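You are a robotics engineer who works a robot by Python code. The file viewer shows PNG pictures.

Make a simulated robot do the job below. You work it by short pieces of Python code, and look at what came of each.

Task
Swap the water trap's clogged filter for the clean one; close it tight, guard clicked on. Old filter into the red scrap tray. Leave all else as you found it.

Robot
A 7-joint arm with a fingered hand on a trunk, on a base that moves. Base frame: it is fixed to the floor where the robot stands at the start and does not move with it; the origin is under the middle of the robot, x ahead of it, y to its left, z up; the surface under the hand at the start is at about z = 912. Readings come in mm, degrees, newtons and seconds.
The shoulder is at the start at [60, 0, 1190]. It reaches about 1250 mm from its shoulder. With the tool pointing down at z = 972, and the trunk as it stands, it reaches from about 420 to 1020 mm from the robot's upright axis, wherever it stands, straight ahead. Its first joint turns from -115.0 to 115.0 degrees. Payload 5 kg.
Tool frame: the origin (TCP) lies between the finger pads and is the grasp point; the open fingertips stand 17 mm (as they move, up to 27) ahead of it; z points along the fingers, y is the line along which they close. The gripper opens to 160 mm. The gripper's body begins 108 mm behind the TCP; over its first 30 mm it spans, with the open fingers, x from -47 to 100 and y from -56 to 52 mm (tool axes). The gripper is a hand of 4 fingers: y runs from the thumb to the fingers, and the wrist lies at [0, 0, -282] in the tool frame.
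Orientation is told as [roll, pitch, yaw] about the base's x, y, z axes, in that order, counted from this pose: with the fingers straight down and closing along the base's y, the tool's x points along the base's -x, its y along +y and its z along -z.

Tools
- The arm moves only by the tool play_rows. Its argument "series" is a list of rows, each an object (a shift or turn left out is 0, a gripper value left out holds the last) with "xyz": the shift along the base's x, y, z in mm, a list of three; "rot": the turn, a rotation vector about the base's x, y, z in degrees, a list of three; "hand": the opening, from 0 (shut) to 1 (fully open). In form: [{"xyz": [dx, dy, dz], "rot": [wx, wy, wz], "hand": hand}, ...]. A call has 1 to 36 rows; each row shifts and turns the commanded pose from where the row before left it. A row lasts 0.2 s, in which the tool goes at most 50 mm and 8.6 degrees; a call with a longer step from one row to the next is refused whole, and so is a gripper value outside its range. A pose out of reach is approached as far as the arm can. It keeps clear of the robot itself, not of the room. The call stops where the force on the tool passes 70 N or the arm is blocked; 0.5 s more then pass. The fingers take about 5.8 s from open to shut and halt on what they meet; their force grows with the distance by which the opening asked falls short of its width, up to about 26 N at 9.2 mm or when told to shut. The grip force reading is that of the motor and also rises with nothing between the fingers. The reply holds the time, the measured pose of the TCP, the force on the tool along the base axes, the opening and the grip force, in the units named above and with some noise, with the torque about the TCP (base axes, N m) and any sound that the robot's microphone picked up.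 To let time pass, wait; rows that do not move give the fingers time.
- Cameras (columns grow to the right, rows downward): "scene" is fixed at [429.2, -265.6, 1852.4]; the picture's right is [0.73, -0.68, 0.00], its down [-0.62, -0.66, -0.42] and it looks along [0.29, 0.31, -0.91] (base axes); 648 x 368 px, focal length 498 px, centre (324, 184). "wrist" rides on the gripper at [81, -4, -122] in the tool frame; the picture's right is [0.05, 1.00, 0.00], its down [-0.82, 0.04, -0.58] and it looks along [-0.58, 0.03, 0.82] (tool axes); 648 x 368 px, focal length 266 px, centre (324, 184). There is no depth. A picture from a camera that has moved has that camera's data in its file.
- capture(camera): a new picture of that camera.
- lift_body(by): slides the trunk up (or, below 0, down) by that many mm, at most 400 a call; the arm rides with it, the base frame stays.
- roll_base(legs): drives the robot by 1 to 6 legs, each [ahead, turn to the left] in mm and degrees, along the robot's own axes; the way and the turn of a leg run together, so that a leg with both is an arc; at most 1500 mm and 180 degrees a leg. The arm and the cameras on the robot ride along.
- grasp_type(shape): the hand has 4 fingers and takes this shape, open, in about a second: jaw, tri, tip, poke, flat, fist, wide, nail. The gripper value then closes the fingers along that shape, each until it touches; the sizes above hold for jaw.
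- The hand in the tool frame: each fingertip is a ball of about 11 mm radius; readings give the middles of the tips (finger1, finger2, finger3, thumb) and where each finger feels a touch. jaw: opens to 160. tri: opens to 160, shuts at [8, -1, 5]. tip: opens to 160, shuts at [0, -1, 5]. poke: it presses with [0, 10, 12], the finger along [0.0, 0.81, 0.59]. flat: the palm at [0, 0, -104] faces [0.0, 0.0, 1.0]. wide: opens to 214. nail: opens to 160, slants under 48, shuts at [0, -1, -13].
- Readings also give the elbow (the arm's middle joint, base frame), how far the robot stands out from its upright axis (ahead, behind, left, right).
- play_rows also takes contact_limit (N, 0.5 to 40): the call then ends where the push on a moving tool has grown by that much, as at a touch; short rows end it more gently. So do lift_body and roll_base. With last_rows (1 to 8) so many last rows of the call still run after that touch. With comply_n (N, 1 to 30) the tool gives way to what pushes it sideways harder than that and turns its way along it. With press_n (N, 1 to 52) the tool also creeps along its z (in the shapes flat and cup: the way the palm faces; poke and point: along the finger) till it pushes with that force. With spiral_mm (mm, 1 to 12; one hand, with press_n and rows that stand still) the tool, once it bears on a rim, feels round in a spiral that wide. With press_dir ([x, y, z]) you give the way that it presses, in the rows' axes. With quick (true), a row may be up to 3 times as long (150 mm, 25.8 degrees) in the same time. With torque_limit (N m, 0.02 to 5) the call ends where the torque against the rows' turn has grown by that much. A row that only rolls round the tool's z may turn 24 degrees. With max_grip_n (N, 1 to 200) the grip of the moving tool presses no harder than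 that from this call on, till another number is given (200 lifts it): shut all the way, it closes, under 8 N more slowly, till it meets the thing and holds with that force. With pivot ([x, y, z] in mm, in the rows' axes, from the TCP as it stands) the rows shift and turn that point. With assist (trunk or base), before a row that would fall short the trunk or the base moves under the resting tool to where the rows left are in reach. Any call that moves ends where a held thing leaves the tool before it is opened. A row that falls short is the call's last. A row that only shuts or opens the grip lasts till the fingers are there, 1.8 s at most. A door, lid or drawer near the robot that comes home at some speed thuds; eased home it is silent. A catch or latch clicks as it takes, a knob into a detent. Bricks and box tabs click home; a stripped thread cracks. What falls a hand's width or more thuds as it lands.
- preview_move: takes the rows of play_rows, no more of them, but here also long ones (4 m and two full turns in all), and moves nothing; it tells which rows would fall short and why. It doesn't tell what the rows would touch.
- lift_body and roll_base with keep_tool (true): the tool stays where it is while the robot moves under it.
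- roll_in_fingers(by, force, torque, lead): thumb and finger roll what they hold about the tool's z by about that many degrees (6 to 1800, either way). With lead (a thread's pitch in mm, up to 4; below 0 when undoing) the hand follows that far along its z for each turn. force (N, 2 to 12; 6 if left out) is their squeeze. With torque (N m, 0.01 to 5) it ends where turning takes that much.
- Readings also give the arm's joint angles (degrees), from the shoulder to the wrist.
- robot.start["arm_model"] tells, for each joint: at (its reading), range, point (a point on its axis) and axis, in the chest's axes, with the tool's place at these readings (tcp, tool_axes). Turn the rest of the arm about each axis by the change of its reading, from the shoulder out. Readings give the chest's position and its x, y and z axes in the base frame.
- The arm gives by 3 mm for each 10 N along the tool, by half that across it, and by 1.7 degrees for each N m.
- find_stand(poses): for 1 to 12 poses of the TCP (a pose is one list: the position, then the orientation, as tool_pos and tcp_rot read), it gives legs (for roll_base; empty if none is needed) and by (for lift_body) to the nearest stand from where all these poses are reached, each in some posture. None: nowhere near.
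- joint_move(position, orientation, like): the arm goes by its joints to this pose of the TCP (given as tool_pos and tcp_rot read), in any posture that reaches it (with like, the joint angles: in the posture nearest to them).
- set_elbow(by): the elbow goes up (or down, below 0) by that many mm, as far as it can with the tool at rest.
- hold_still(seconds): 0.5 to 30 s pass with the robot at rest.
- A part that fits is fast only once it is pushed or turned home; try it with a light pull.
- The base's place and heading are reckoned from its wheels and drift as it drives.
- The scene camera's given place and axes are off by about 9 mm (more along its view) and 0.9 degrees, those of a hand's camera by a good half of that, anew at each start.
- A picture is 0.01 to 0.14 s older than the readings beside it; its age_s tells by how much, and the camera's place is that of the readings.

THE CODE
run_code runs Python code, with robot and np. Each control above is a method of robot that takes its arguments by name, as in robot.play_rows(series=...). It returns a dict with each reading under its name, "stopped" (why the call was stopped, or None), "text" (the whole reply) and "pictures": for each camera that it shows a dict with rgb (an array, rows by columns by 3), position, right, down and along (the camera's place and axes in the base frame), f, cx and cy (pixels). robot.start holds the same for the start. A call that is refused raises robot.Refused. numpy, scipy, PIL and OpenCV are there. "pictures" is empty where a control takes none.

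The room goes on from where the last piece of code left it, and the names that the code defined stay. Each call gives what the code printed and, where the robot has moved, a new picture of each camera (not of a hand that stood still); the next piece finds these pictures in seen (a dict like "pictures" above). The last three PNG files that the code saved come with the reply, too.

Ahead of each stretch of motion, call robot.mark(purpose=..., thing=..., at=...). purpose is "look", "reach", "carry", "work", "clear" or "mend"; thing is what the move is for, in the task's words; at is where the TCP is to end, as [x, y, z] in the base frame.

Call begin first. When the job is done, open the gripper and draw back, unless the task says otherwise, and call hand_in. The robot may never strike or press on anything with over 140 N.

Request:
begin()

```text
The code runs in /workdir/runs/start0.
clock: 0.0
tool_pos: [696.1, 241.5, 1214.9]
tcp_rot: [0.0, -0.1, 0.0]
contact_force: [0.5, 1.2, 0.1]
torque: [0.0, 0.0, 0.0]
opening: 160.0
gripper_force: 0.0
shape: jaw
fingertips: [[30.3, 90.1, 6.4], [-0.4, 90.7, 7.5], [-29.9, 89.4, 7.7], [-0.6, -92.0, 3.7]]
joint angles: [-7.3, 24.2, 18.4, 88.9, -8.1, 68.1, -62.7]
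elbow: [295.7, 44.8, 1628.3]
trunk travel left (down, up): [-545.0, 445.0]
robot x, y, heading: [-0.8, -1.9, 0.2]
stands out: [757.0, 310.0, 350.0, 350.0]
chest position: [0.5, 0.3, 1190.8]
chest axes: [[1.0, 0.0, -0.0001], [0.0, 1.0, -0.0001], [0.0001, 0.0001, 1.0]]
at 0 s; pictures: scene, wrist
```

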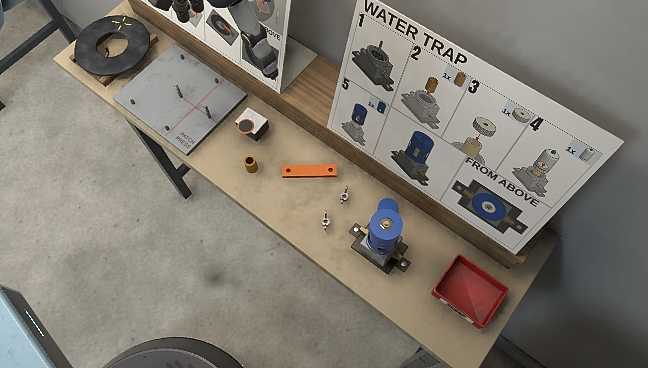

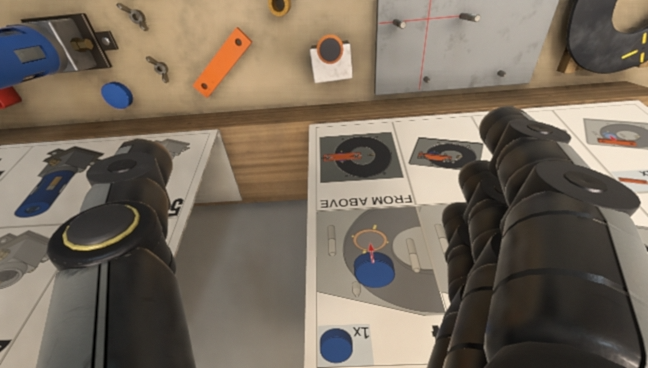

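```python
from PIL import Image
import numpy as np
P=robot.start['pictures']
for k,v in P.items():
    print(k,{a:b for a,b in v.items() if a!='rgb'})
def crop(p,box,s,name):
    im=Image.fromarray(p['rgb']).crop(box)
    im=im.resize((int(im.width*s),int(im.height*s)),Image.BICUBIC); im.save(name)
crop(P['scene'],(320,0,640,260),4.5,'a.png')
crop(P['scene'],(300,170,520,340),6,'b.png')
crop(P['wrist'],(0,0,324,184),4,'c.png')
print(robot.start.keys())
print(robot.start['arm_model'])
```

```text
scene {'position': array([ 429.2, -265.6, 1852.4]), 'right': array([ 0.73  , -0.6835,  0.    ]), 'down': array([-0.6199, -0.6621, -0.421 ]), 'along': array([ 0.2877,  0.3073, -0.9071]), 'f': 498.1, 'cx': 324.0, 'cy': 184.0, 'age_s': 0.037}
wrist {'position': array([ 614.1,  239.4, 1336.3]), 'right': array([-0.0512,  0.9987, -0.0016]), 'down': array([0.8149, 0.0427, 0.578 ]), 'along': array([ 0.5773,  0.0283, -0.8161]), 'f': 266.1, 'cx': 324.0, 'cy': 184.0, 'age_s': 0.033}
dict_keys(['stopped', 'text', 'clock', 'tool_pos', 'tcp_rot', 'contact_force', 'torque', 'opening', 'gripper_force', 'shape', 'fingertips', 'joint angles', 'elbow', 'trunk travel left (down, up)', 'robot x, y, heading', 'stands out', 'chest position', 'chest axes', 'pictures', 'arm_model'])
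{'at': [-7.34, 24.22, 18.43, 88.93, -8.09, 68.14, -62.72], 'range': [[-112.0, 112.0], [-18.0, 155.0], [-147.0, 147.0], [2.0, 147.0], [-164.0, 164.0], [-115.0, 115.0], [-172.0, 172.0]], 'point': [[59.9, -0.2, -99.9], [59.9, -0.2, 0.1], [120.8, 7.7, 136.7], [298.3, 44.2, 438.5], [436.9, 108.8, 423.4], [695.5, 242.0, 306.8], [695.5, 242.0, 236.8]], 'axis': [[0.0001, 0.0001, -1.0], [-0.1277, 0.9918, 0.0001], [0.4068, 0.0523, 0.912], [-0.4072, 0.9041, 0.1298], [0.8252, 0.425, -0.372], [-0.4582, 0.8889, -0.0008], [0.0008, -0.0005, -1.0]], 'slides': [False, False, False, False, False, False, False], 'tcp': [695.7, 241.9, 25.1], 'tool_axes': [[-1.0, 0.0001, -0.0008], [0.0001, 1.0, -0.0005], [0.0008, -0.0005, -1.0]]}
at 0 s; pictures: a.png, b.png, c.png
```

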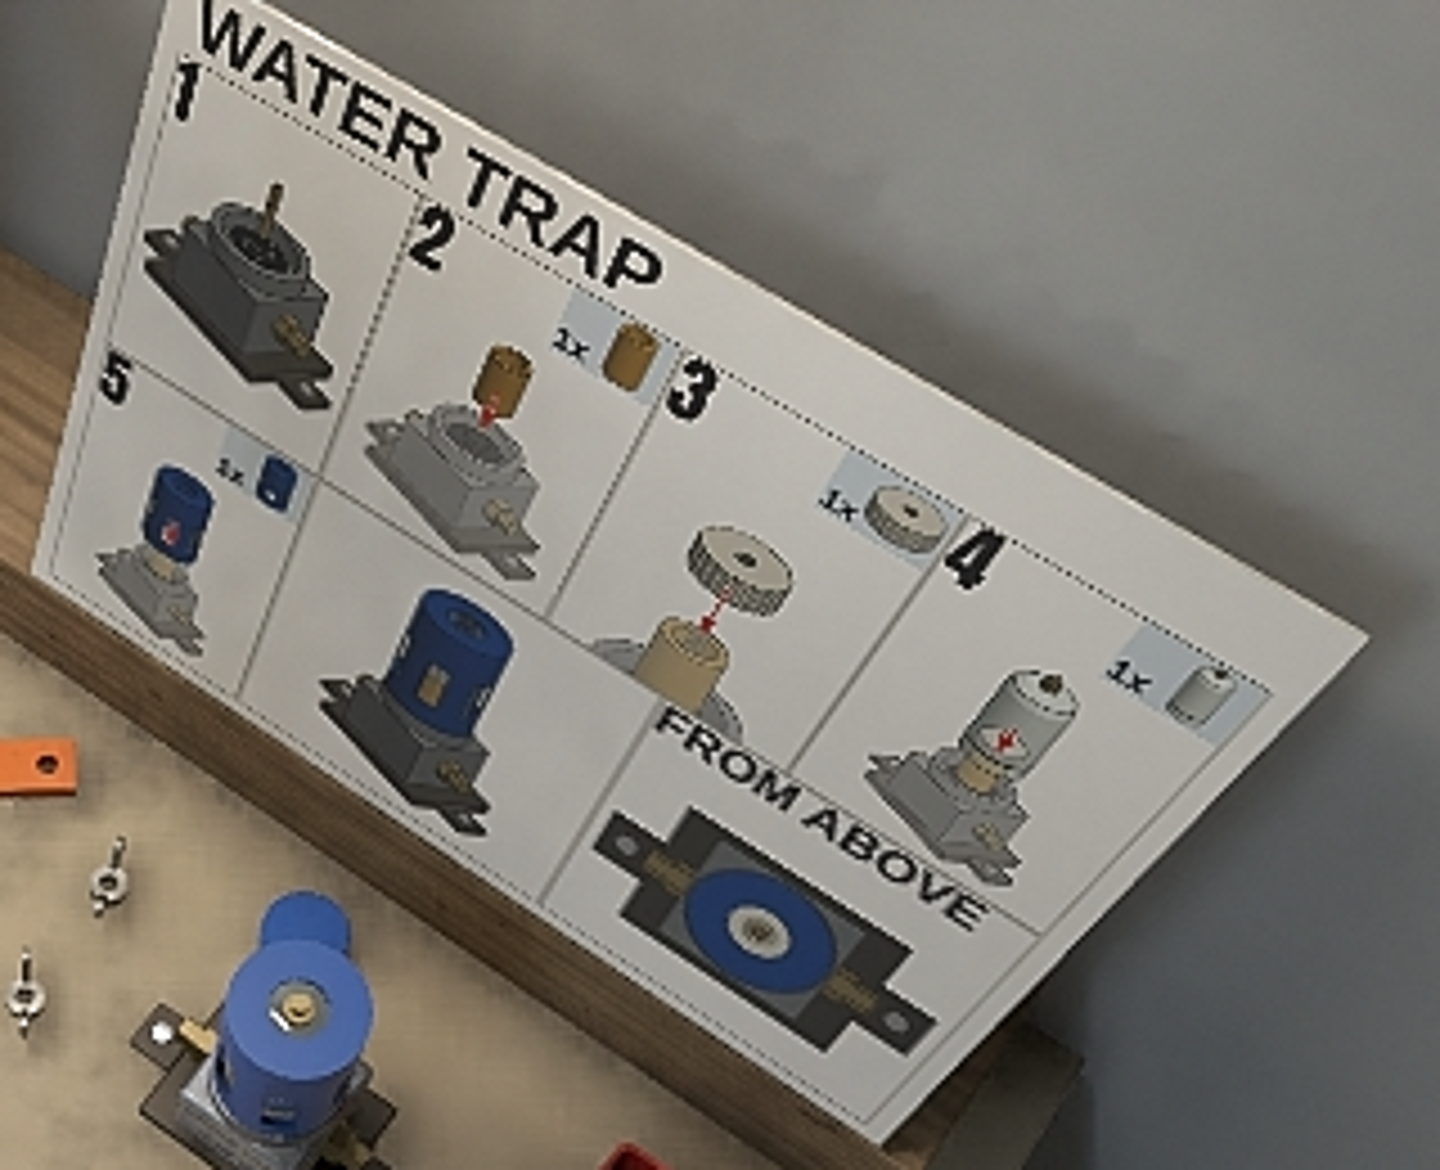

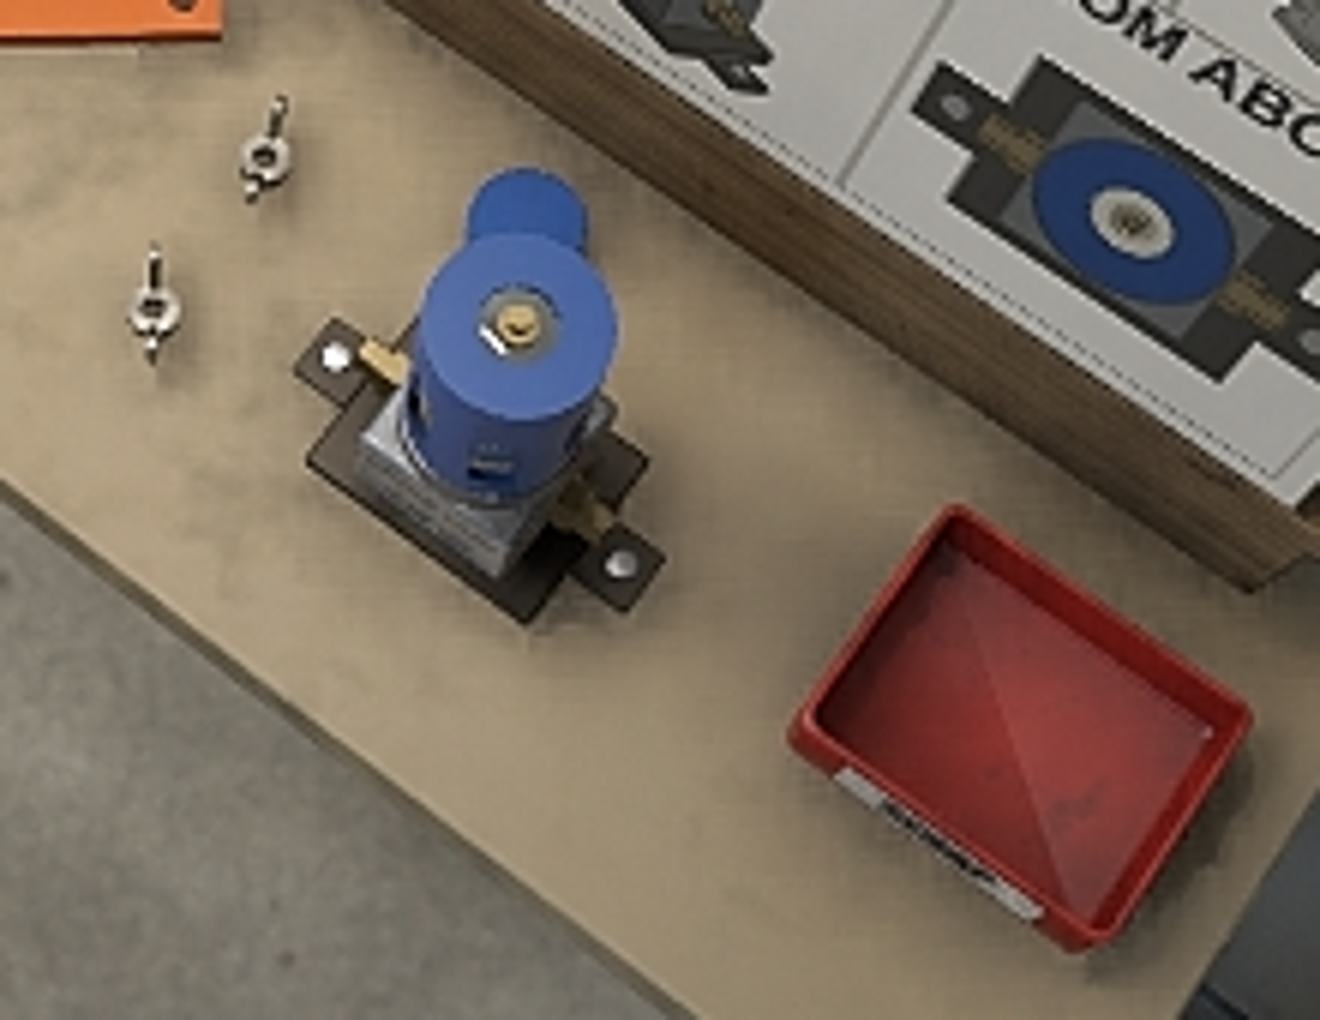

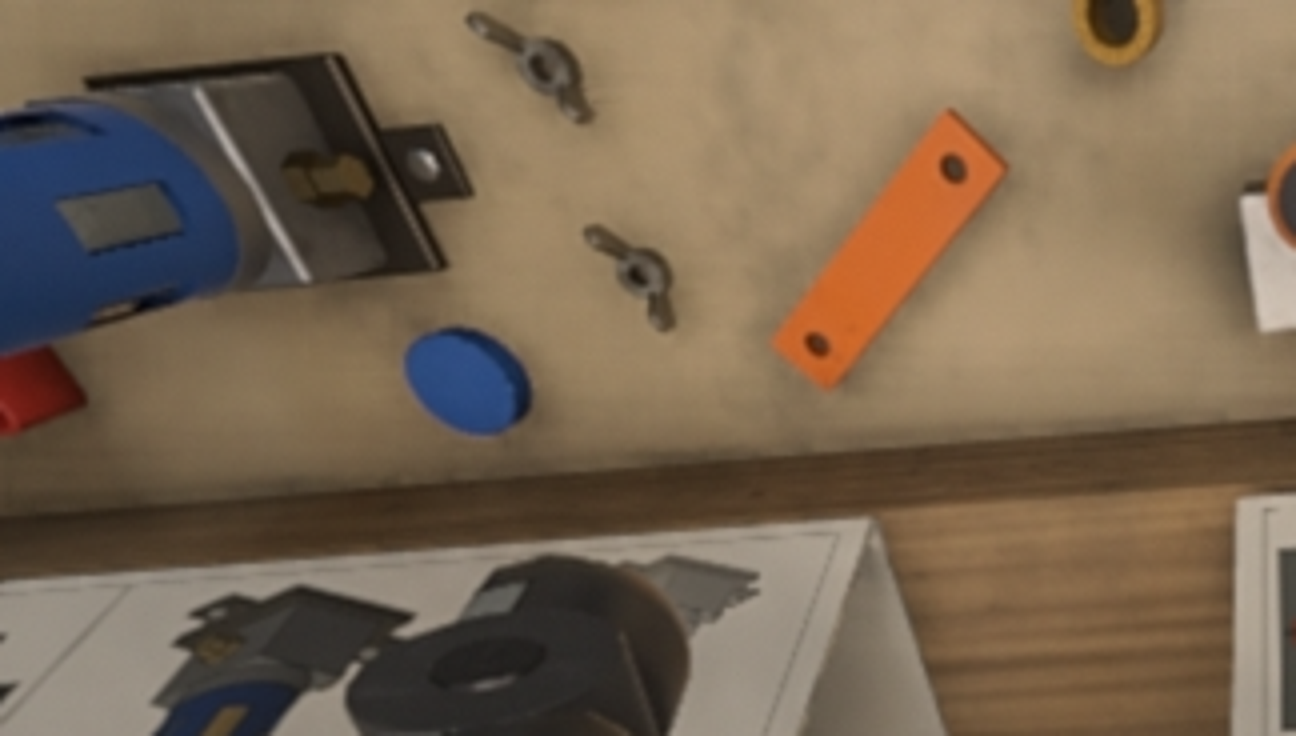

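```python
import cv2
from scipy.spatial.transform import Rotation as Rot
def avgcap(cam,n=8):
    ims=[]
    for i in range(n):
        r=robot.capture(camera=cam); p=r['pictures'][cam]; ims.append(p['rgb'].astype(float))
    q=dict(p); q['rgb']=np.clip(np.mean(ims,0),0,255).astype(np.uint8); return q
def ray(p,u,v):
    d=np.array(p['along'])+np.array(p['right'])*(u-p['cx'])/p['f']+np.array(p['down'])*(v-p['cy'])/p['f']
    return np.array(p['position'],float),d/np.linalg.norm(d)
def onz(p,u,v,z):
    o,d=ray(p,u,v); return o+d*(z-o[2])/d[2]
def proj(p,X):
    X=np.array(X,float)-p['position']; a=X@p['along']
    return np.stack([p['cx']+p['f']*(X@p['right'])/a,p['cy']+p['f']*(X@p['down'])/a],-1)
def tri(*obs):
    A=np.zeros((3,3));b=np.zeros(3);rs=[]
    for p,u,v in obs:
        o,d=ray(p,u,v);M=np.eye(3)-np.outer(d,d);A+=M;b+=M@o;rs.append((o,M))
    X=np.linalg.solve(A,b);return X,[round(float(np.linalg.norm(M@(X-o))),1) for o,M in rs]
def crop(p,box,s,name,grid=10,pts=None,gamma=1.0):
    a=p['rgb'][box[1]:box[3],box[0]:box[2]]
    if gamma!=1: a=(255*(a/255.)**gamma).astype(np.uint8)
    im=cv2.resize(a,None,fx=s,fy=s,interpolation=cv2.INTER_CUBIC)
    if grid:
        for u in range(-(-box[0]//grid)*grid,box[2],grid):
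            x=int((u-box[0])*s); cv2.line(im,(x,0),(x,8),(0,255,0),1); 
            if u%(2*grid)==0: cv2.putText(im,str(u),(x-12,22),0,0.4,(0,255,0),1)
        for v in range(-(-box[1]//grid)*grid,box[3],grid):
            y=int((v-box[1])*s); cv2.line(im,(0,y),(8,y),(0,255,0),1)
            if v%(2*grid)==0: cv2.putText(im,str(v),(10,y+4),0,0.4,(0,255,0),1)
    if pts is not None:
        for (u,v) in pts:
            cv2.circle(im,(int((u-box[0])*s),int((v-box[1])*s)),1,(255,0,255),-1)
    Image.fromarray(im).save(name)
S0=avgcap('scene');W0=avgcap('wrist')
crop(S0,(335,185,425,285),11,'a.png')
crop(S0,(220,95,360,240),8,'b.png')
crop(W0,(0,0,360,130),4,'c.png')
```

```text
at 0 s; pictures: a.png, b.png, c.png
```

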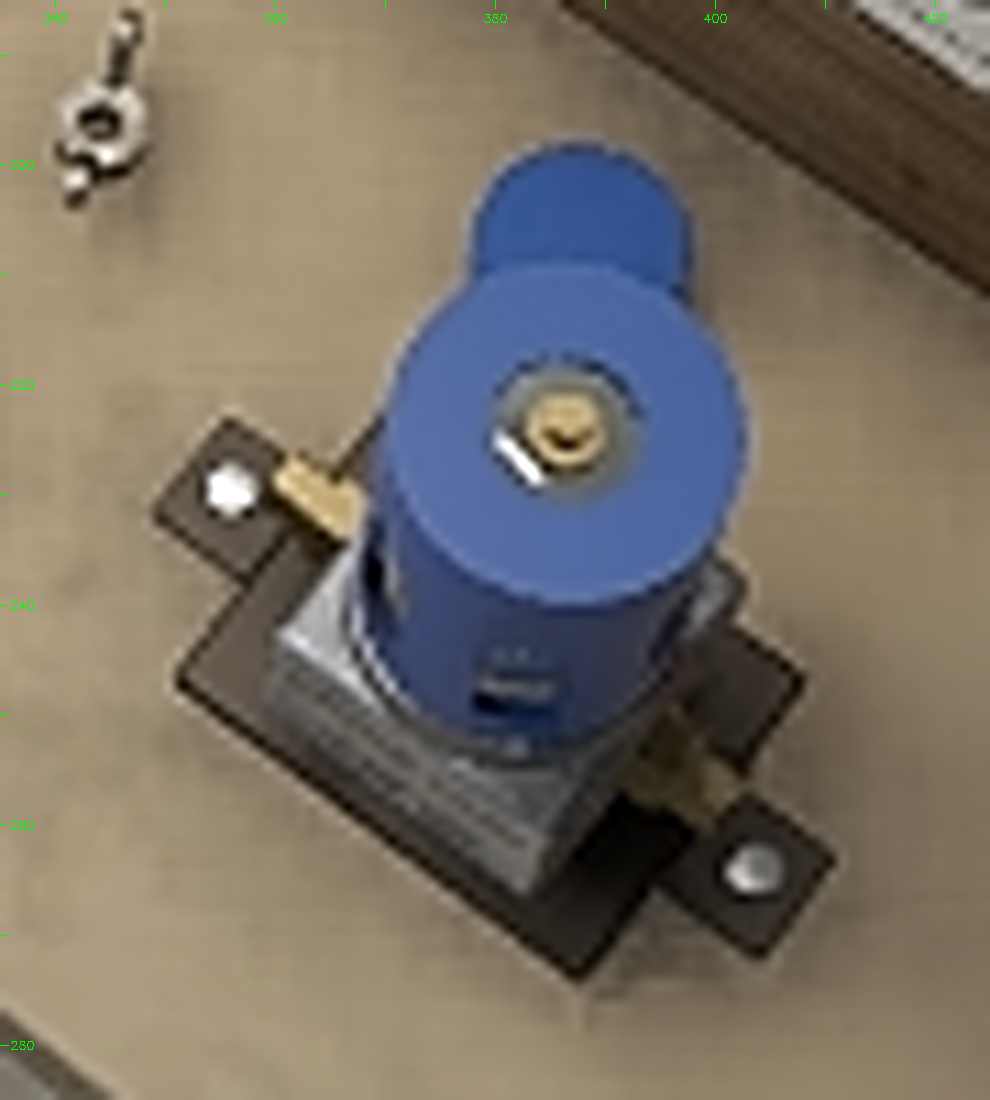

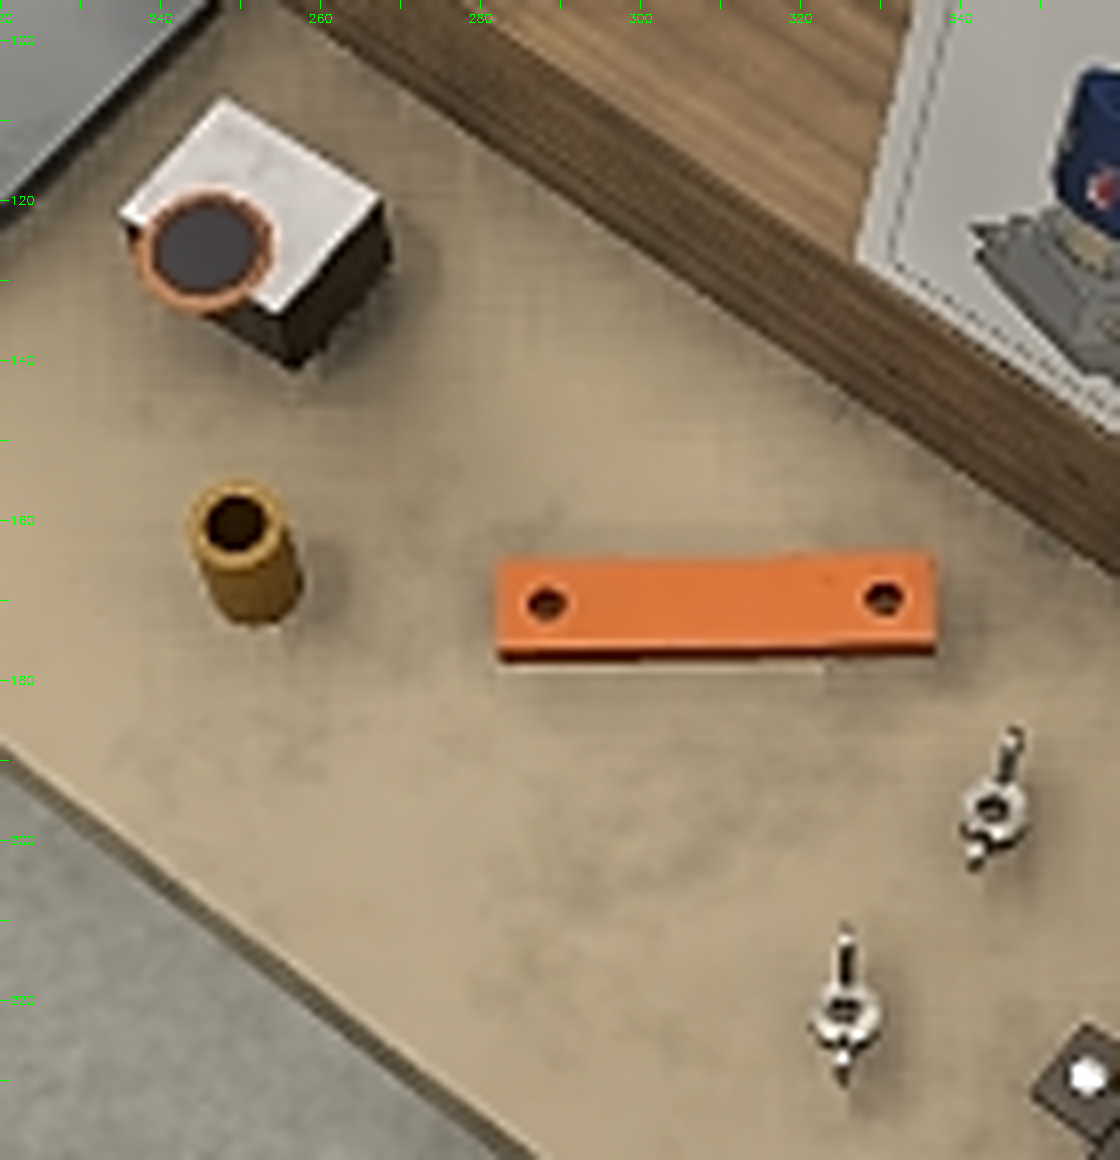

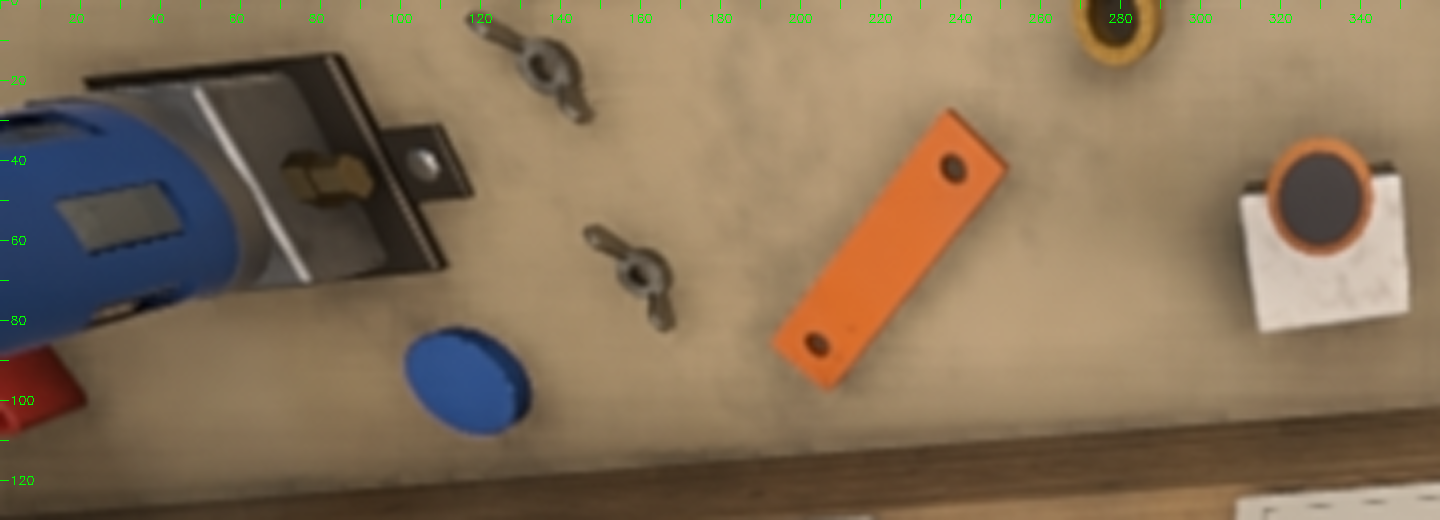

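```python
pairs={
'boltL':((335+232/11,185+488/11),(424/4,163/4)),
'plateFL':((335+176/11,185+680/11),(338/4,55/4)),
'plateFR':((335+578/11,185+980/11),(85/4,78/4)),
'tabFL':((335+153/11,185+515/11),(440/4,125/4)),
'tabBL':((335+230/11,185+416/11),(472/4,195/4)),
'hole1':((220+547/8,95+603/8),(953/4,168/4)),
'hole2':((220+885/8,95+598/8),(817/4,344/4)),
'wn1':((220+992/8,95+808/8),(638/4,273/4)),
'wn2':((220+845/8,95+1010/8),(543/4,66/4)),
'filtop':((220+237/8,95+523/8),(1114/4,17/4)),
'patch':((220+205/8,95+249/8),(1319/4,196/4)),
'blkBL':((220+223/8,95+97/8),(1409/4,311/4)),
'blkBR':((220+383/8,95+197/8),(1260/4,331/4)),
'blkFR':((220+276/8,95+314/8),(1241/4,197/4)),
'bluedisc':((335+580/11,185+243/11),(461/4,383/4)),
'bodyFL':((335+278/11,185+637/11),(198/4,90/4)),
}
for k,(a,b) in pairs.items():
    X,e=tri((S0,*a),(W0,*b)); print(k,X.round(1),e, onz(S0,*a,915).round(1), onz(W0,*b,915).round(1))
print('boltR',onz(S0,335+755/11,185+868/11,917))
for z in (1020,1040,1060,1080): print(z,onz(S0,335+567/11,185+432/11,z), np.linalg.norm(onz(S0,335+386/11,185+432/11,z)-onz(S0,335+748/11,185+432/11,z)))
for uv in [(300+955/6,170+503/6),(300+1255/6,170+715/6),(300+1095/6,170+945/6),(300+790/6,170+730/6)]: print('tray',onz(S0,*uv,945))
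for uv in [(53,58),(220,188),(440,362),(560,235),(515,268),(255,95)]: print('table',onz(S0,*uv,912))
```

```text
boltL [692.  -64.6 920.2] [11.2, 11.2] [705.1 -64.4 915. ] [681.7 -64.8 915. ]
plateFL [660.9 -82.2 916.9] [10.9, 10.9] [672.4 -83.3 915. ] [650.4 -80.  915. ]
plateFR [ 672.4 -169.   919.1] [11.5, 11.5] [ 685.4 -169.9  915. ] [ 661.5 -168.5  915. ]
tabFL [680.  -57.3 915.6] [10.7, 10.7] [691.1 -58.3 915. ] [669.5 -54.3 915. ]
tabBL [702.2 -54.  917.1] [11.4, 11.4] [714.6 -54.3 915. ] [691.1 -51.9 915. ]
hole1 [680.8 122.1 927.3] [9.0, 9.0] [693.4 126.2 915. ] [673.7 120.8 915. ]
hole2 [744.8  62.6 925.1] [10.3, 10.3] [759.3  66.6 915. ] [737.1  60.4 915. ]
wn1 [723.5   1.7 924.1] [10.9, 10.9] [737.9   4.1 915. ] [ 7.146e+02 -6.000e-01  9.150e+02]
wn2 [659.8 -11.1 923.1] [10.6, 10.6] [672.6 -10.4 915. ] [650.  -12.6 915. ]
filtop [632.6 182.7 954.1] [7.6, 7.6] [649.1 200.1 915. ] [626.5 179.6 915. ]
patch [676.6 247.2 959.6] [7.4, 7.4] [696.7 271.6 915. ] [675.9 250.1 915. ]
blkBL [710.5 280.8 957.7] [7.2, 7.2] [731.8 306.5 915. ] [713.3 286.6 915. ]
blkBR [722.1 230.3 952.4] [8.1, 8.1] [743.1 251.  915. ] [723.5 230.6 915. ]
blkFR [679.  222.2 954.2] [7.4, 7.4] [697.7 242.4 915. ] [677.7 222.3 915. ]
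bluedisc [768.1 -77.1 927. ] [12.1, 12.1] [785.7 -74.2 915. ] [759.4 -82.6 915. ]
bodyFL [668.3 -97.2 958.9] [10.4, 10.4] [691.3 -90.  915. ] [ 663.1 -132.2  915. ]
boltR [ 721.88523139 -177.49349269  917.        ]
1020 [ 720.40331497 -117.06228437 1020.        ] 58.43773034279458
1040 [ 713.40659909 -120.63118671 1040.        ] 57.033652247100186
1060 [ 706.40988321 -124.20008906 1060.        ] 55.629574151406
1080 [ 699.41316733 -127.7689914  1080.        ] 54.225496055711666
tray [ 803.84093999 -238.36617157  945.        ]
tray [ 819.30609222 -344.48031477  945.        ]
tray [ 730.43737919 -354.66771023  945.        ]
tray [ 712.3916031  -250.65195704  945.        ]
table [484.80792354 728.89384799 912.        ]
table [563.78454427 193.70628353 912.        ]
table [ 639.21748251 -344.28198878  912.        ]
table [ 993.42005936 -349.06410821  912.        ]
table [ 874.43512683 -329.48893599  912.        ]
table [765.3286817  322.56098208 912.        ]
at 0 s; pictures: none, as the robot has not moved
```

```python
r=robot.capture(camera='wrist'); print(r['text'])
print(tri((S0,327,127.5),(W0,218.5,129.5)))
for z in (1100,1150,1200,1250): print(z,onz(S0,624,141,z))
print(onz(S0,516,254,950))
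pv=robot.preview_move(series=[{'xyz':[0,-360,-100]},{'xyz':[0,0,-130]},{'rot':[0,0,-90]},{'rot':[0,0,90]},{'rot':[0,0,90]}]); print(pv['text'])
# rectify poster
src=np.float32([[327,127.5],[516,254],[624,141],[361,-8]]); dst=np.float32([[0,900],[1300,900],[1300,0],[0,0]])
H=cv2.getPerspectiveTransform(src-0.5,dst)
Image.fromarray(cv2.warpPerspective(S0['rgb'],H,(1300,900),flags=cv2.INTER_CUBIC)).save('a.png')
crop(S0,(130,0,260,60),9,'b.png',gamma=0.6)
```

```text
taken
(array([ 776.46614698,  105.09477431, 1005.77628212]), [9.0, 9.0])
1100 [1103.94507957 -306.39006478 1100.        ]
1150 [1059.10556073 -303.67940125 1150.        ]
1200 [1014.26604188 -300.96873772 1200.        ]
1250 [ 969.42652304 -298.25807419 1250.        ]
[ 879.31650279 -311.56005462  950.        ]
every row is in reach
fingertips at the last pose, as now bent (base frame): [[606.0, -148.0, 978.0], [606.0, -118.0, 978.0], [606.0, -88.0, 978.0], [788.0, -118.0, 981.0]]
at 0 s; pictures: scene, wrist, a.png, b.png
```

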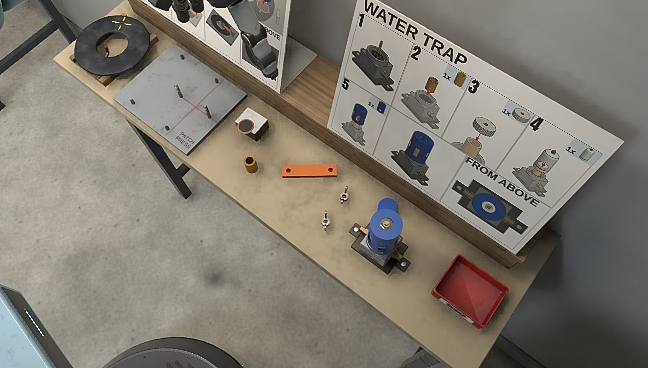

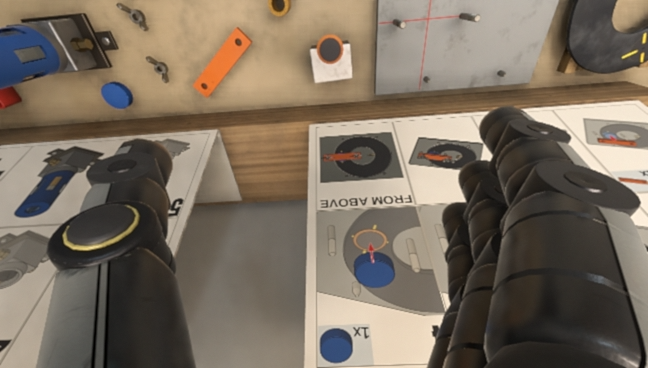

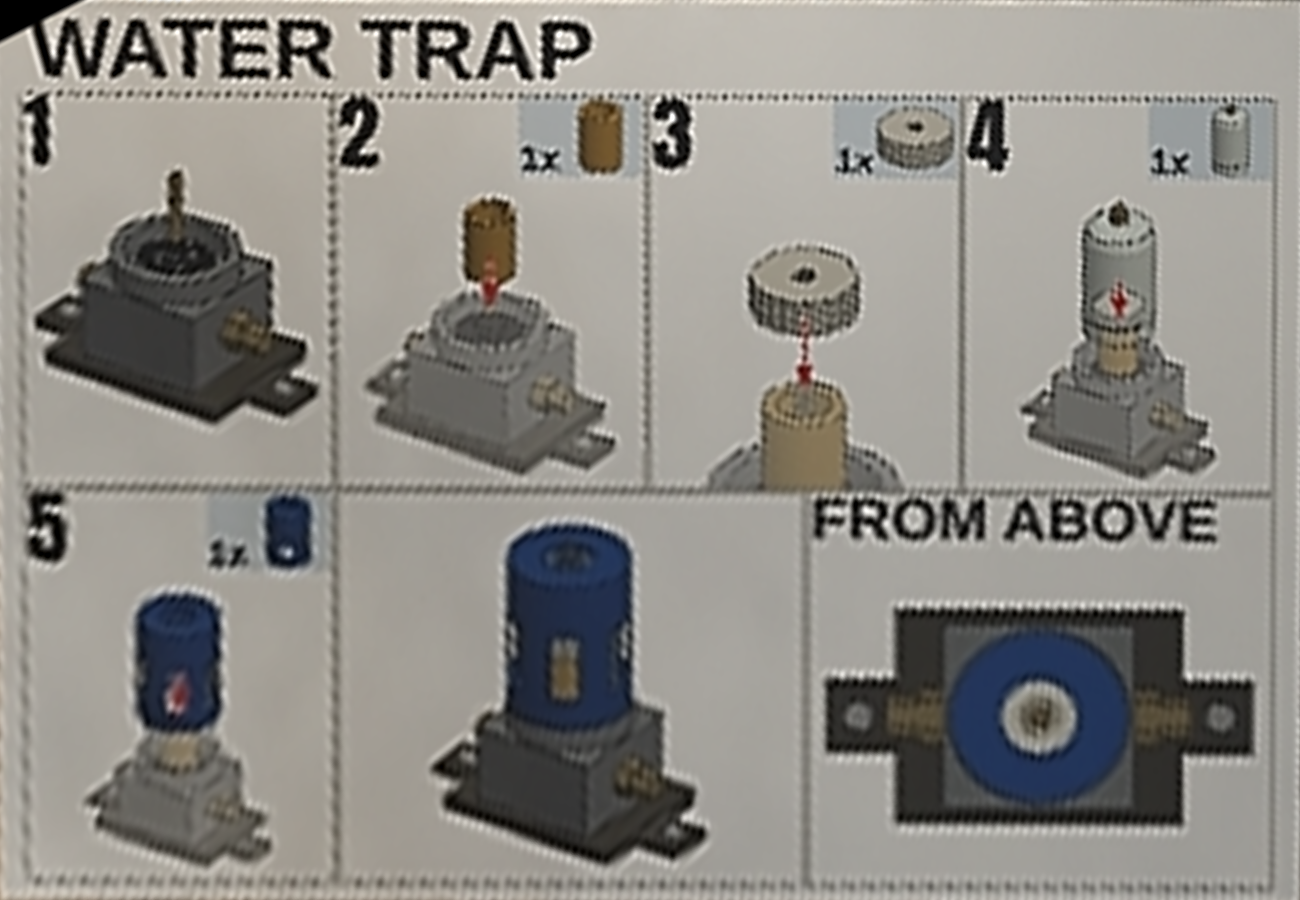

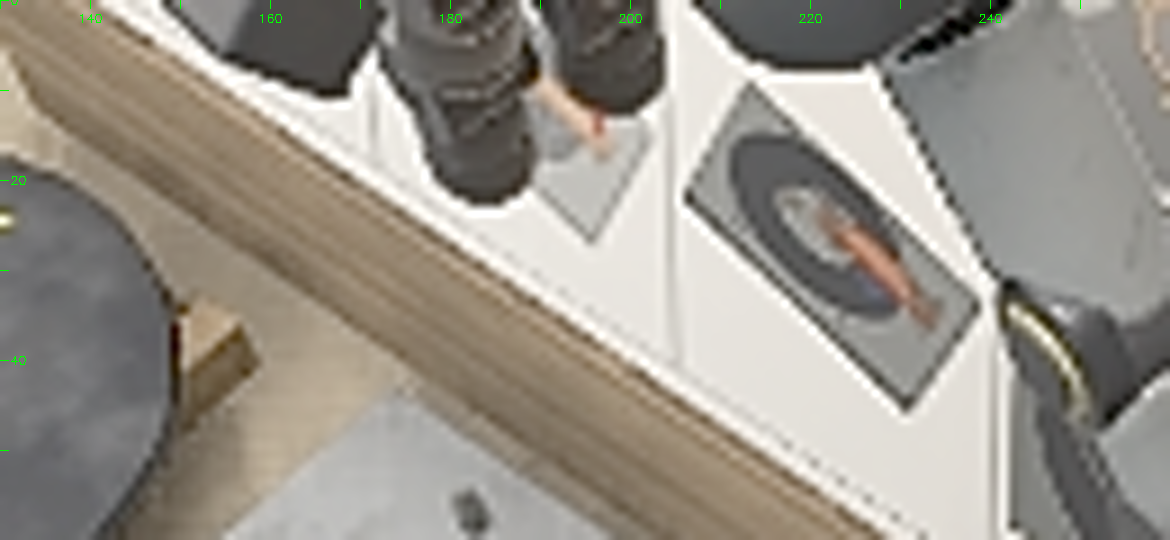

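```python
R0=np.diag([-1.,1,-1])
def Rof(rpy): return Rot.from_euler('xyz',rpy,degrees=True).as_matrix()@R0
last=robot.start
cmd={'p':np.array(robot.start['tool_pos'],float),'R':Rof([0,0,0]),'h':1.0}
LOG=[]
def show(r,full=False):
    global last
    last=r; LOG.append({k:v for k,v in r.items() if k!='pictures'})
    if full: print(r['text']); return
    skip=('elbow','trunk travel','robot x','stands out','chest')
    print(' | '.join(l for l in r['text'].split('\n') if not l.startswith(skip)))
def sync(r=None):
    r=r or last
    cmd['p']=np.array(r['tool_pos'],float); cmd['R']=Rof(r['tcp_rot'])
def rows_to(pts,rpy=None,mm=None,v=30,w=7,n=None,ease=True,rnd=25):
    P=[cmd['p']]+[np.array(p,float) for p in (pts if np.ndim(pts)==2 else [pts])]
    # polyline with rounded corners
    Q=[P[0]]
    for i in range(1,len(P)-1):
        a,b,c=P[i-1],P[i],P[i+1]
        ra=min(rnd,np.linalg.norm(a-b)/2);rc=min(rnd,np.linalg.norm(c-b)/2)
        s=b+(a-b)/np.linalg.norm(a-b)*ra;e=b+(c-b)/np.linalg.norm(c-b)*rc
        for t in np.linspace(0,1,9): Q.append((1-t)**2*s+2*t*(1-t)*b+t*t*e)
    Q.append(P[-1]);Q=np.array(Q)
    L=np.r_[0,np.cumsum(np.linalg.norm(np.diff(Q,axis=0),axis=1))]
    Rt=cmd['R'] if rpy is None else Rof(rpy)
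    rv=Rot.from_matrix(Rt@cmd['R'].T).as_rotvec(degrees=True)
    if n is None: n=int(max(2,np.ceil(L[-1]/v),np.ceil(np.linalg.norm(rv)/w*1.15)))
    t=np.linspace(0,1,n+1)
    s=(0.35*t+0.65*(3*t*t-2*t**3)) if ease else t
    X=np.stack([np.interp(s*L[-1],L,Q[:,k]) for k in range(3)],1)
    h1=cmd['h'] if mm is None else mm/160
    rows=[]
    for i in range(n):
        row={'xyz':[float(x) for x in X[i+1]-X[i]],'rot':[float(x) for x in rv*(s[i+1]-s[i])]}
        if mm is not None: row['hand']=float(h1)
        rows.append(row)
    return rows,P[-1],Rt,h1
def go(pts,rpy=None,mm=None,v=30,w=7,n=None,ease=True,rnd=25,tail=0,**kw):
    rows,p,Rt,h=rows_to(pts,rpy,mm,v,w,n,ease,rnd)
    r=robot.play_rows(series=rows+[{'xyz':[0,0,0]}]*tail,**kw)
    cmd.update(p=p,R=Rt,h=h); show(r)
    if r['stopped']: sync(r)
    return r
VIEWS={'W0':(W0,robot.start)}
def snap(name,n=6):
    p=avgcap('wrist',n); VIEWS[name]=(p,last); return p
robot.mark(purpose='reach',thing='guard',at=[698,-120,1025])
go([692,50,1175],rpy=[0,0,4],mm=110,v=25)
W1=snap('W1')
crop(W1,(0,0,648,200),2.4,'a.png',grid=20)
```

```text
clock: 2.1 | tool_pos: [692.4, 50.4, 1176.1] | tcp_rot: [-0.1, -0.1, 4.0] | contact_force: [0.4, 0.0, -0.5] | torque: [-0.02, 0.0, 0.01] | opening: 106.6 | gripper_force: 0.1 | shape: jaw | fingertips: [[30.0, 64.9, 6.7], [-0.4, 64.3, 6.2], [-29.9, 65.1, 6.1], [0.1, -66.8, 3.7]] | joint angles: [8.0, 20.5, 15.9, 99.3, -6.4, 60.9, -83.9] | joints allow a turn about the tool's z of: [310.0, -130.0]
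at 2 s; pictures: scene, wrist, a.png
```

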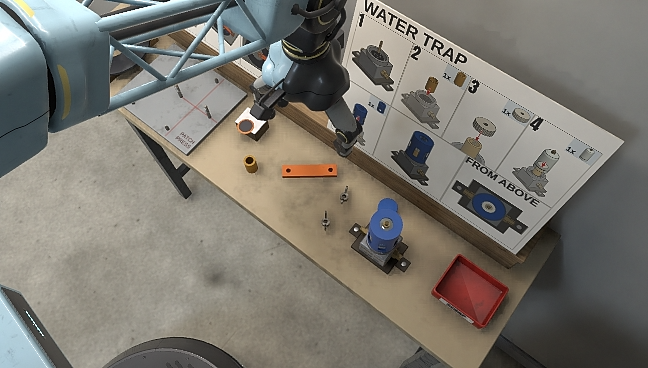

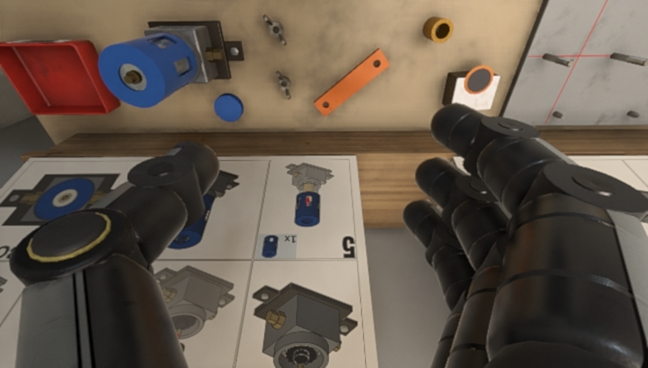

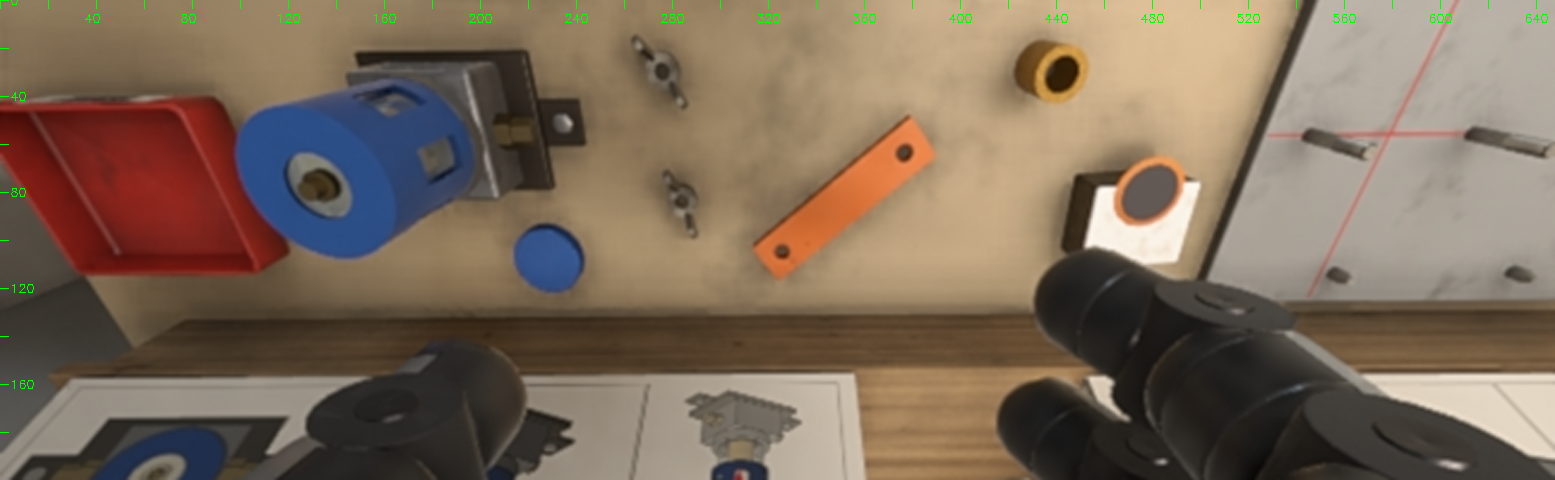

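```python
w1={'boltL':(562,123),'plateFL':(527,51),'plateFR':(356,52),'tabFL':(580,99),'tabBL':(585,144),'hole1':(904.5,152.5),'hole2':(782,251.5),'wn1':(682,201),'wn2':(662,71),'filtop':(1061.5,73.5),'patch':(1149,191),'blkFR':(1090,187),'bluedisc':(547,261),'bodyFL':(476,71)}
w1={k:(u/2.4,v/2.4) for k,(u,v) in w1.items()}
for k,b in w1.items():
    X,e=tri((W0,*pairs[k][1]),(W1,*b)); X2,e2=tri((S0,*pairs[k][0]),(W1,*b)); print(k,X.round(1),e,X2.round(1),e2)
print('poster',tri((W0,218.5,129.5),(W1,855/2.4,373/2.4)))
for z in (1030,1040,1050,1060): print(z,onz(W1,319/2.4,184/2.4,z))
crop(W1,(80,0,260,130),8,'a.png')
crop(W1,(100,150,400,368),5,'b.png')
```

```text
boltL [684.2 -68.4 910.5] [1.8, 1.8] [691.7 -65.9 928.4] [9.2, 9.2]
plateFL [652.4 -84.4 909.5] [1.6, 1.6] [661.1 -82.9 923.8] [9.0, 9.0]
plateFR [ 663.2 -170.4  913.4] [1.5, 1.5] [ 673.3 -169.   922.3] [9.9, 9.9]
tabFL [671.6 -58.2 909.7] [1.4, 1.4] [680.1 -58.  921.5] [9.1, 9.1]
tabBL [694.1 -57.1 908. ] [1.6, 1.6] [701.8 -55.3 924.8] [9.6, 9.6]
hole1 [675.5 120.4 914.2] [1.6, 1.6] [673.3 106.8 967.5] [5.9, 5.9]
hole2 [738.9  59.9 914.7] [1.6, 1.6] [742.6  58.5 936. ] [8.7, 8.7]
wn1 [716.5  -1.2 914.8] [1.7, 1.7] [ 7.225e+02 -7.000e-01  9.329e+02] [9.1, 9.1]
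wn2 [652.2 -14.2 912.7] [2.0, 2.0] [659.3 -13.8 936.1] [8.1, 8.1]
filtop [627.2 182.9 938.8] [1.4, 1.4] [ 625.6  152.4 1013.4] [1.2, 1.2]
patch [673.8 249.4 940.1] [1.6, 1.6] [ 654.7  184.6 1059.1] [3.8, 3.8]
blkFR [677.5 222.8 928.9] [1.9, 1.9] [ 650.2  149.2 1083. ] [2.1, 2.1]
bluedisc [760.  -80.1 919.4] [2.0, 2.0] [769.2 -78.2 929.2] [10.3, 10.3]
bodyFL [658.4 -91.4 961.4] [0.7, 0.7] [669.4 -96.2 957.4] [9.9, 9.9]
poster (array([771.32731767, 102.76496628, 998.16652315]), [1.2, 1.2])
1030 [ 697.20648738 -132.25291572 1030.        ]
1040 [ 693.99784842 -125.72169699 1040.        ]
1050 [ 690.78920947 -119.19047826 1050.        ]
1060 [ 687.58057051 -112.65925953 1060.        ]
at 2 s; pictures: a.png, b.png
```

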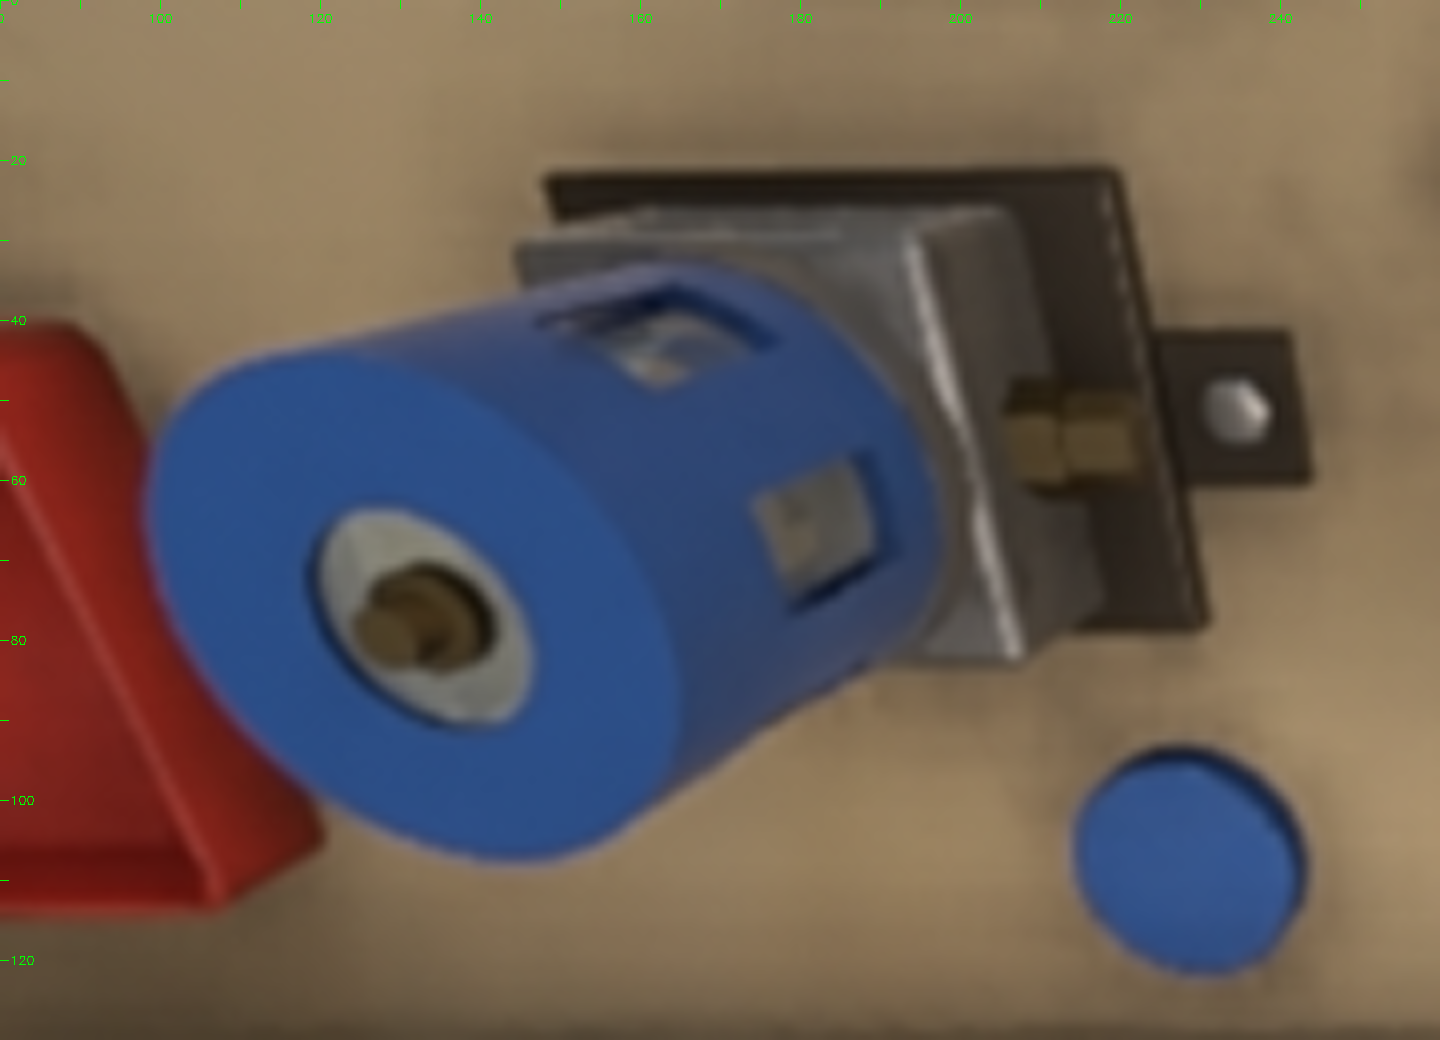

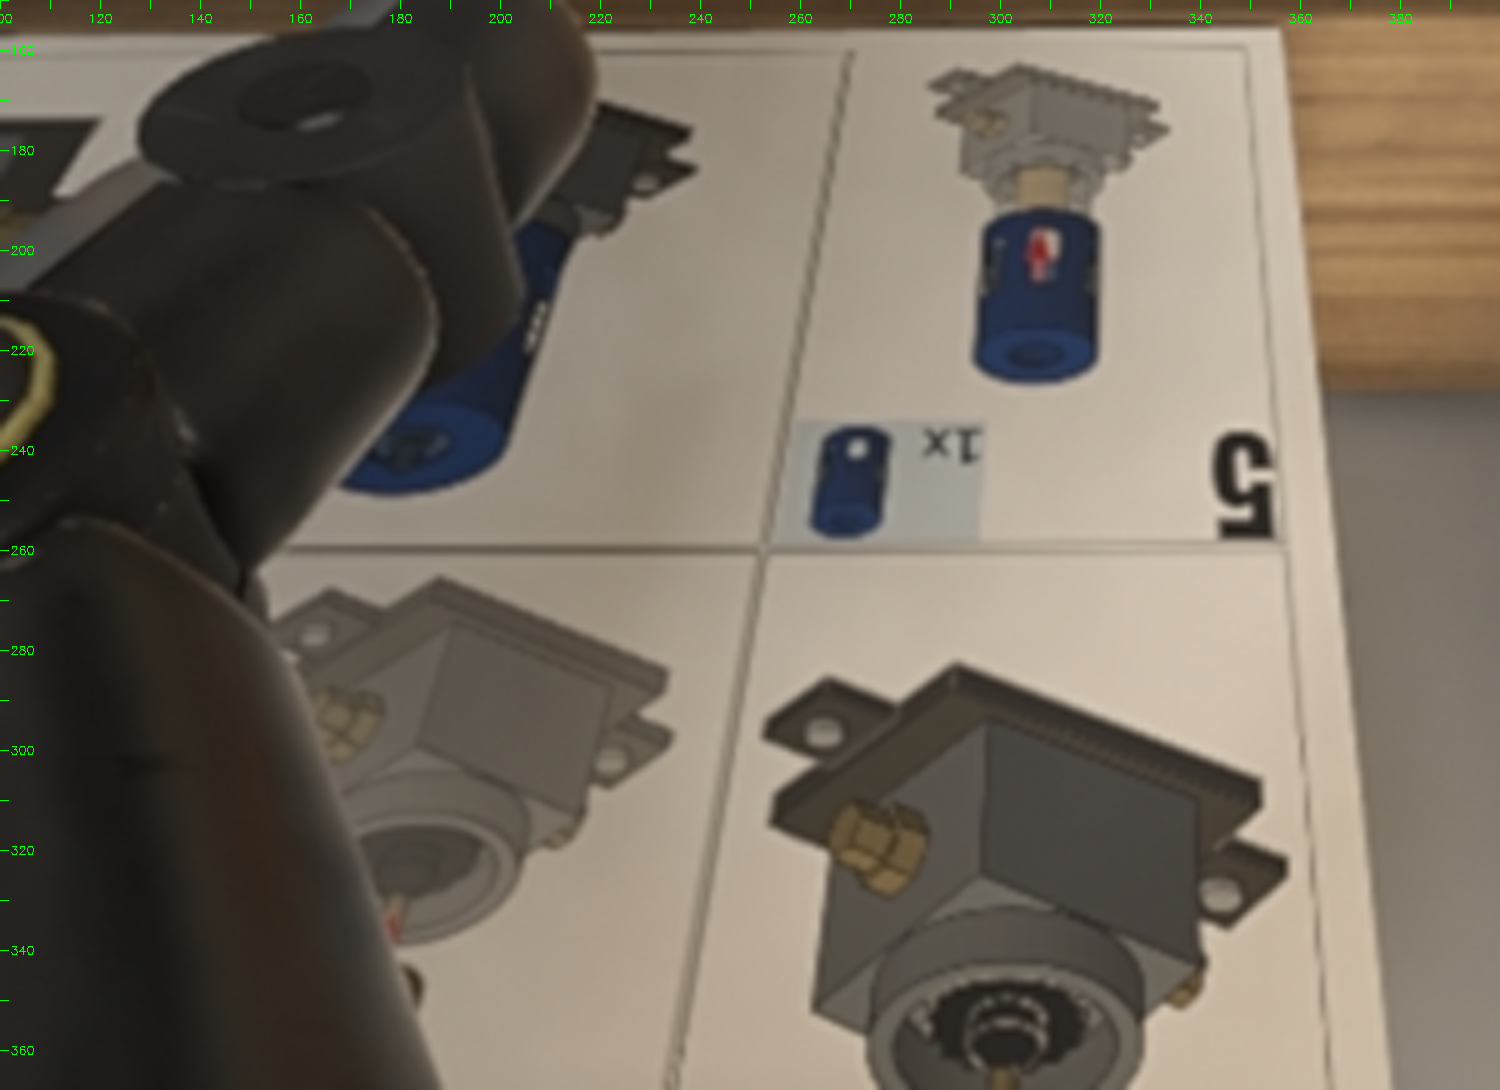

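```python
go([[690,-122,1120],[690,-123,1085]],rpy=[0,0,7],mm=90,v=25,rnd=40,tail=1)
W2=snap('W2'); S2=avgcap('scene',4)
crop(W2,(220,0,440,180),6,'a.png')
crop(W2,(0,0,648,368),2.4,'b.png',grid=20)
```

```text
clock: 4.4 | tool_pos: [690.3, -121.1, 1085.0] | tcp_rot: [-0.1, -0.1, 6.8] | contact_force: [-0.3, -0.3, 0.4] | torque: [0.0, 0.0, 0.03] | opening: 90.4 | gripper_force: 0.1 | shape: jaw | fingertips: [[30.1, 54.7, 6.3], [-0.4, 55.3, 5.8], [-30.4, 55.1, 5.9], [0.1, -58.3, 3.5]] | joint angles: [20.9, 26.1, 12.6, 103.2, -7.1, 51.3, -101.8] | joints allow a turn about the tool's z of: [330.0, -110.0]
at 4 s; pictures: scene, wrist, a.png, b.png
```

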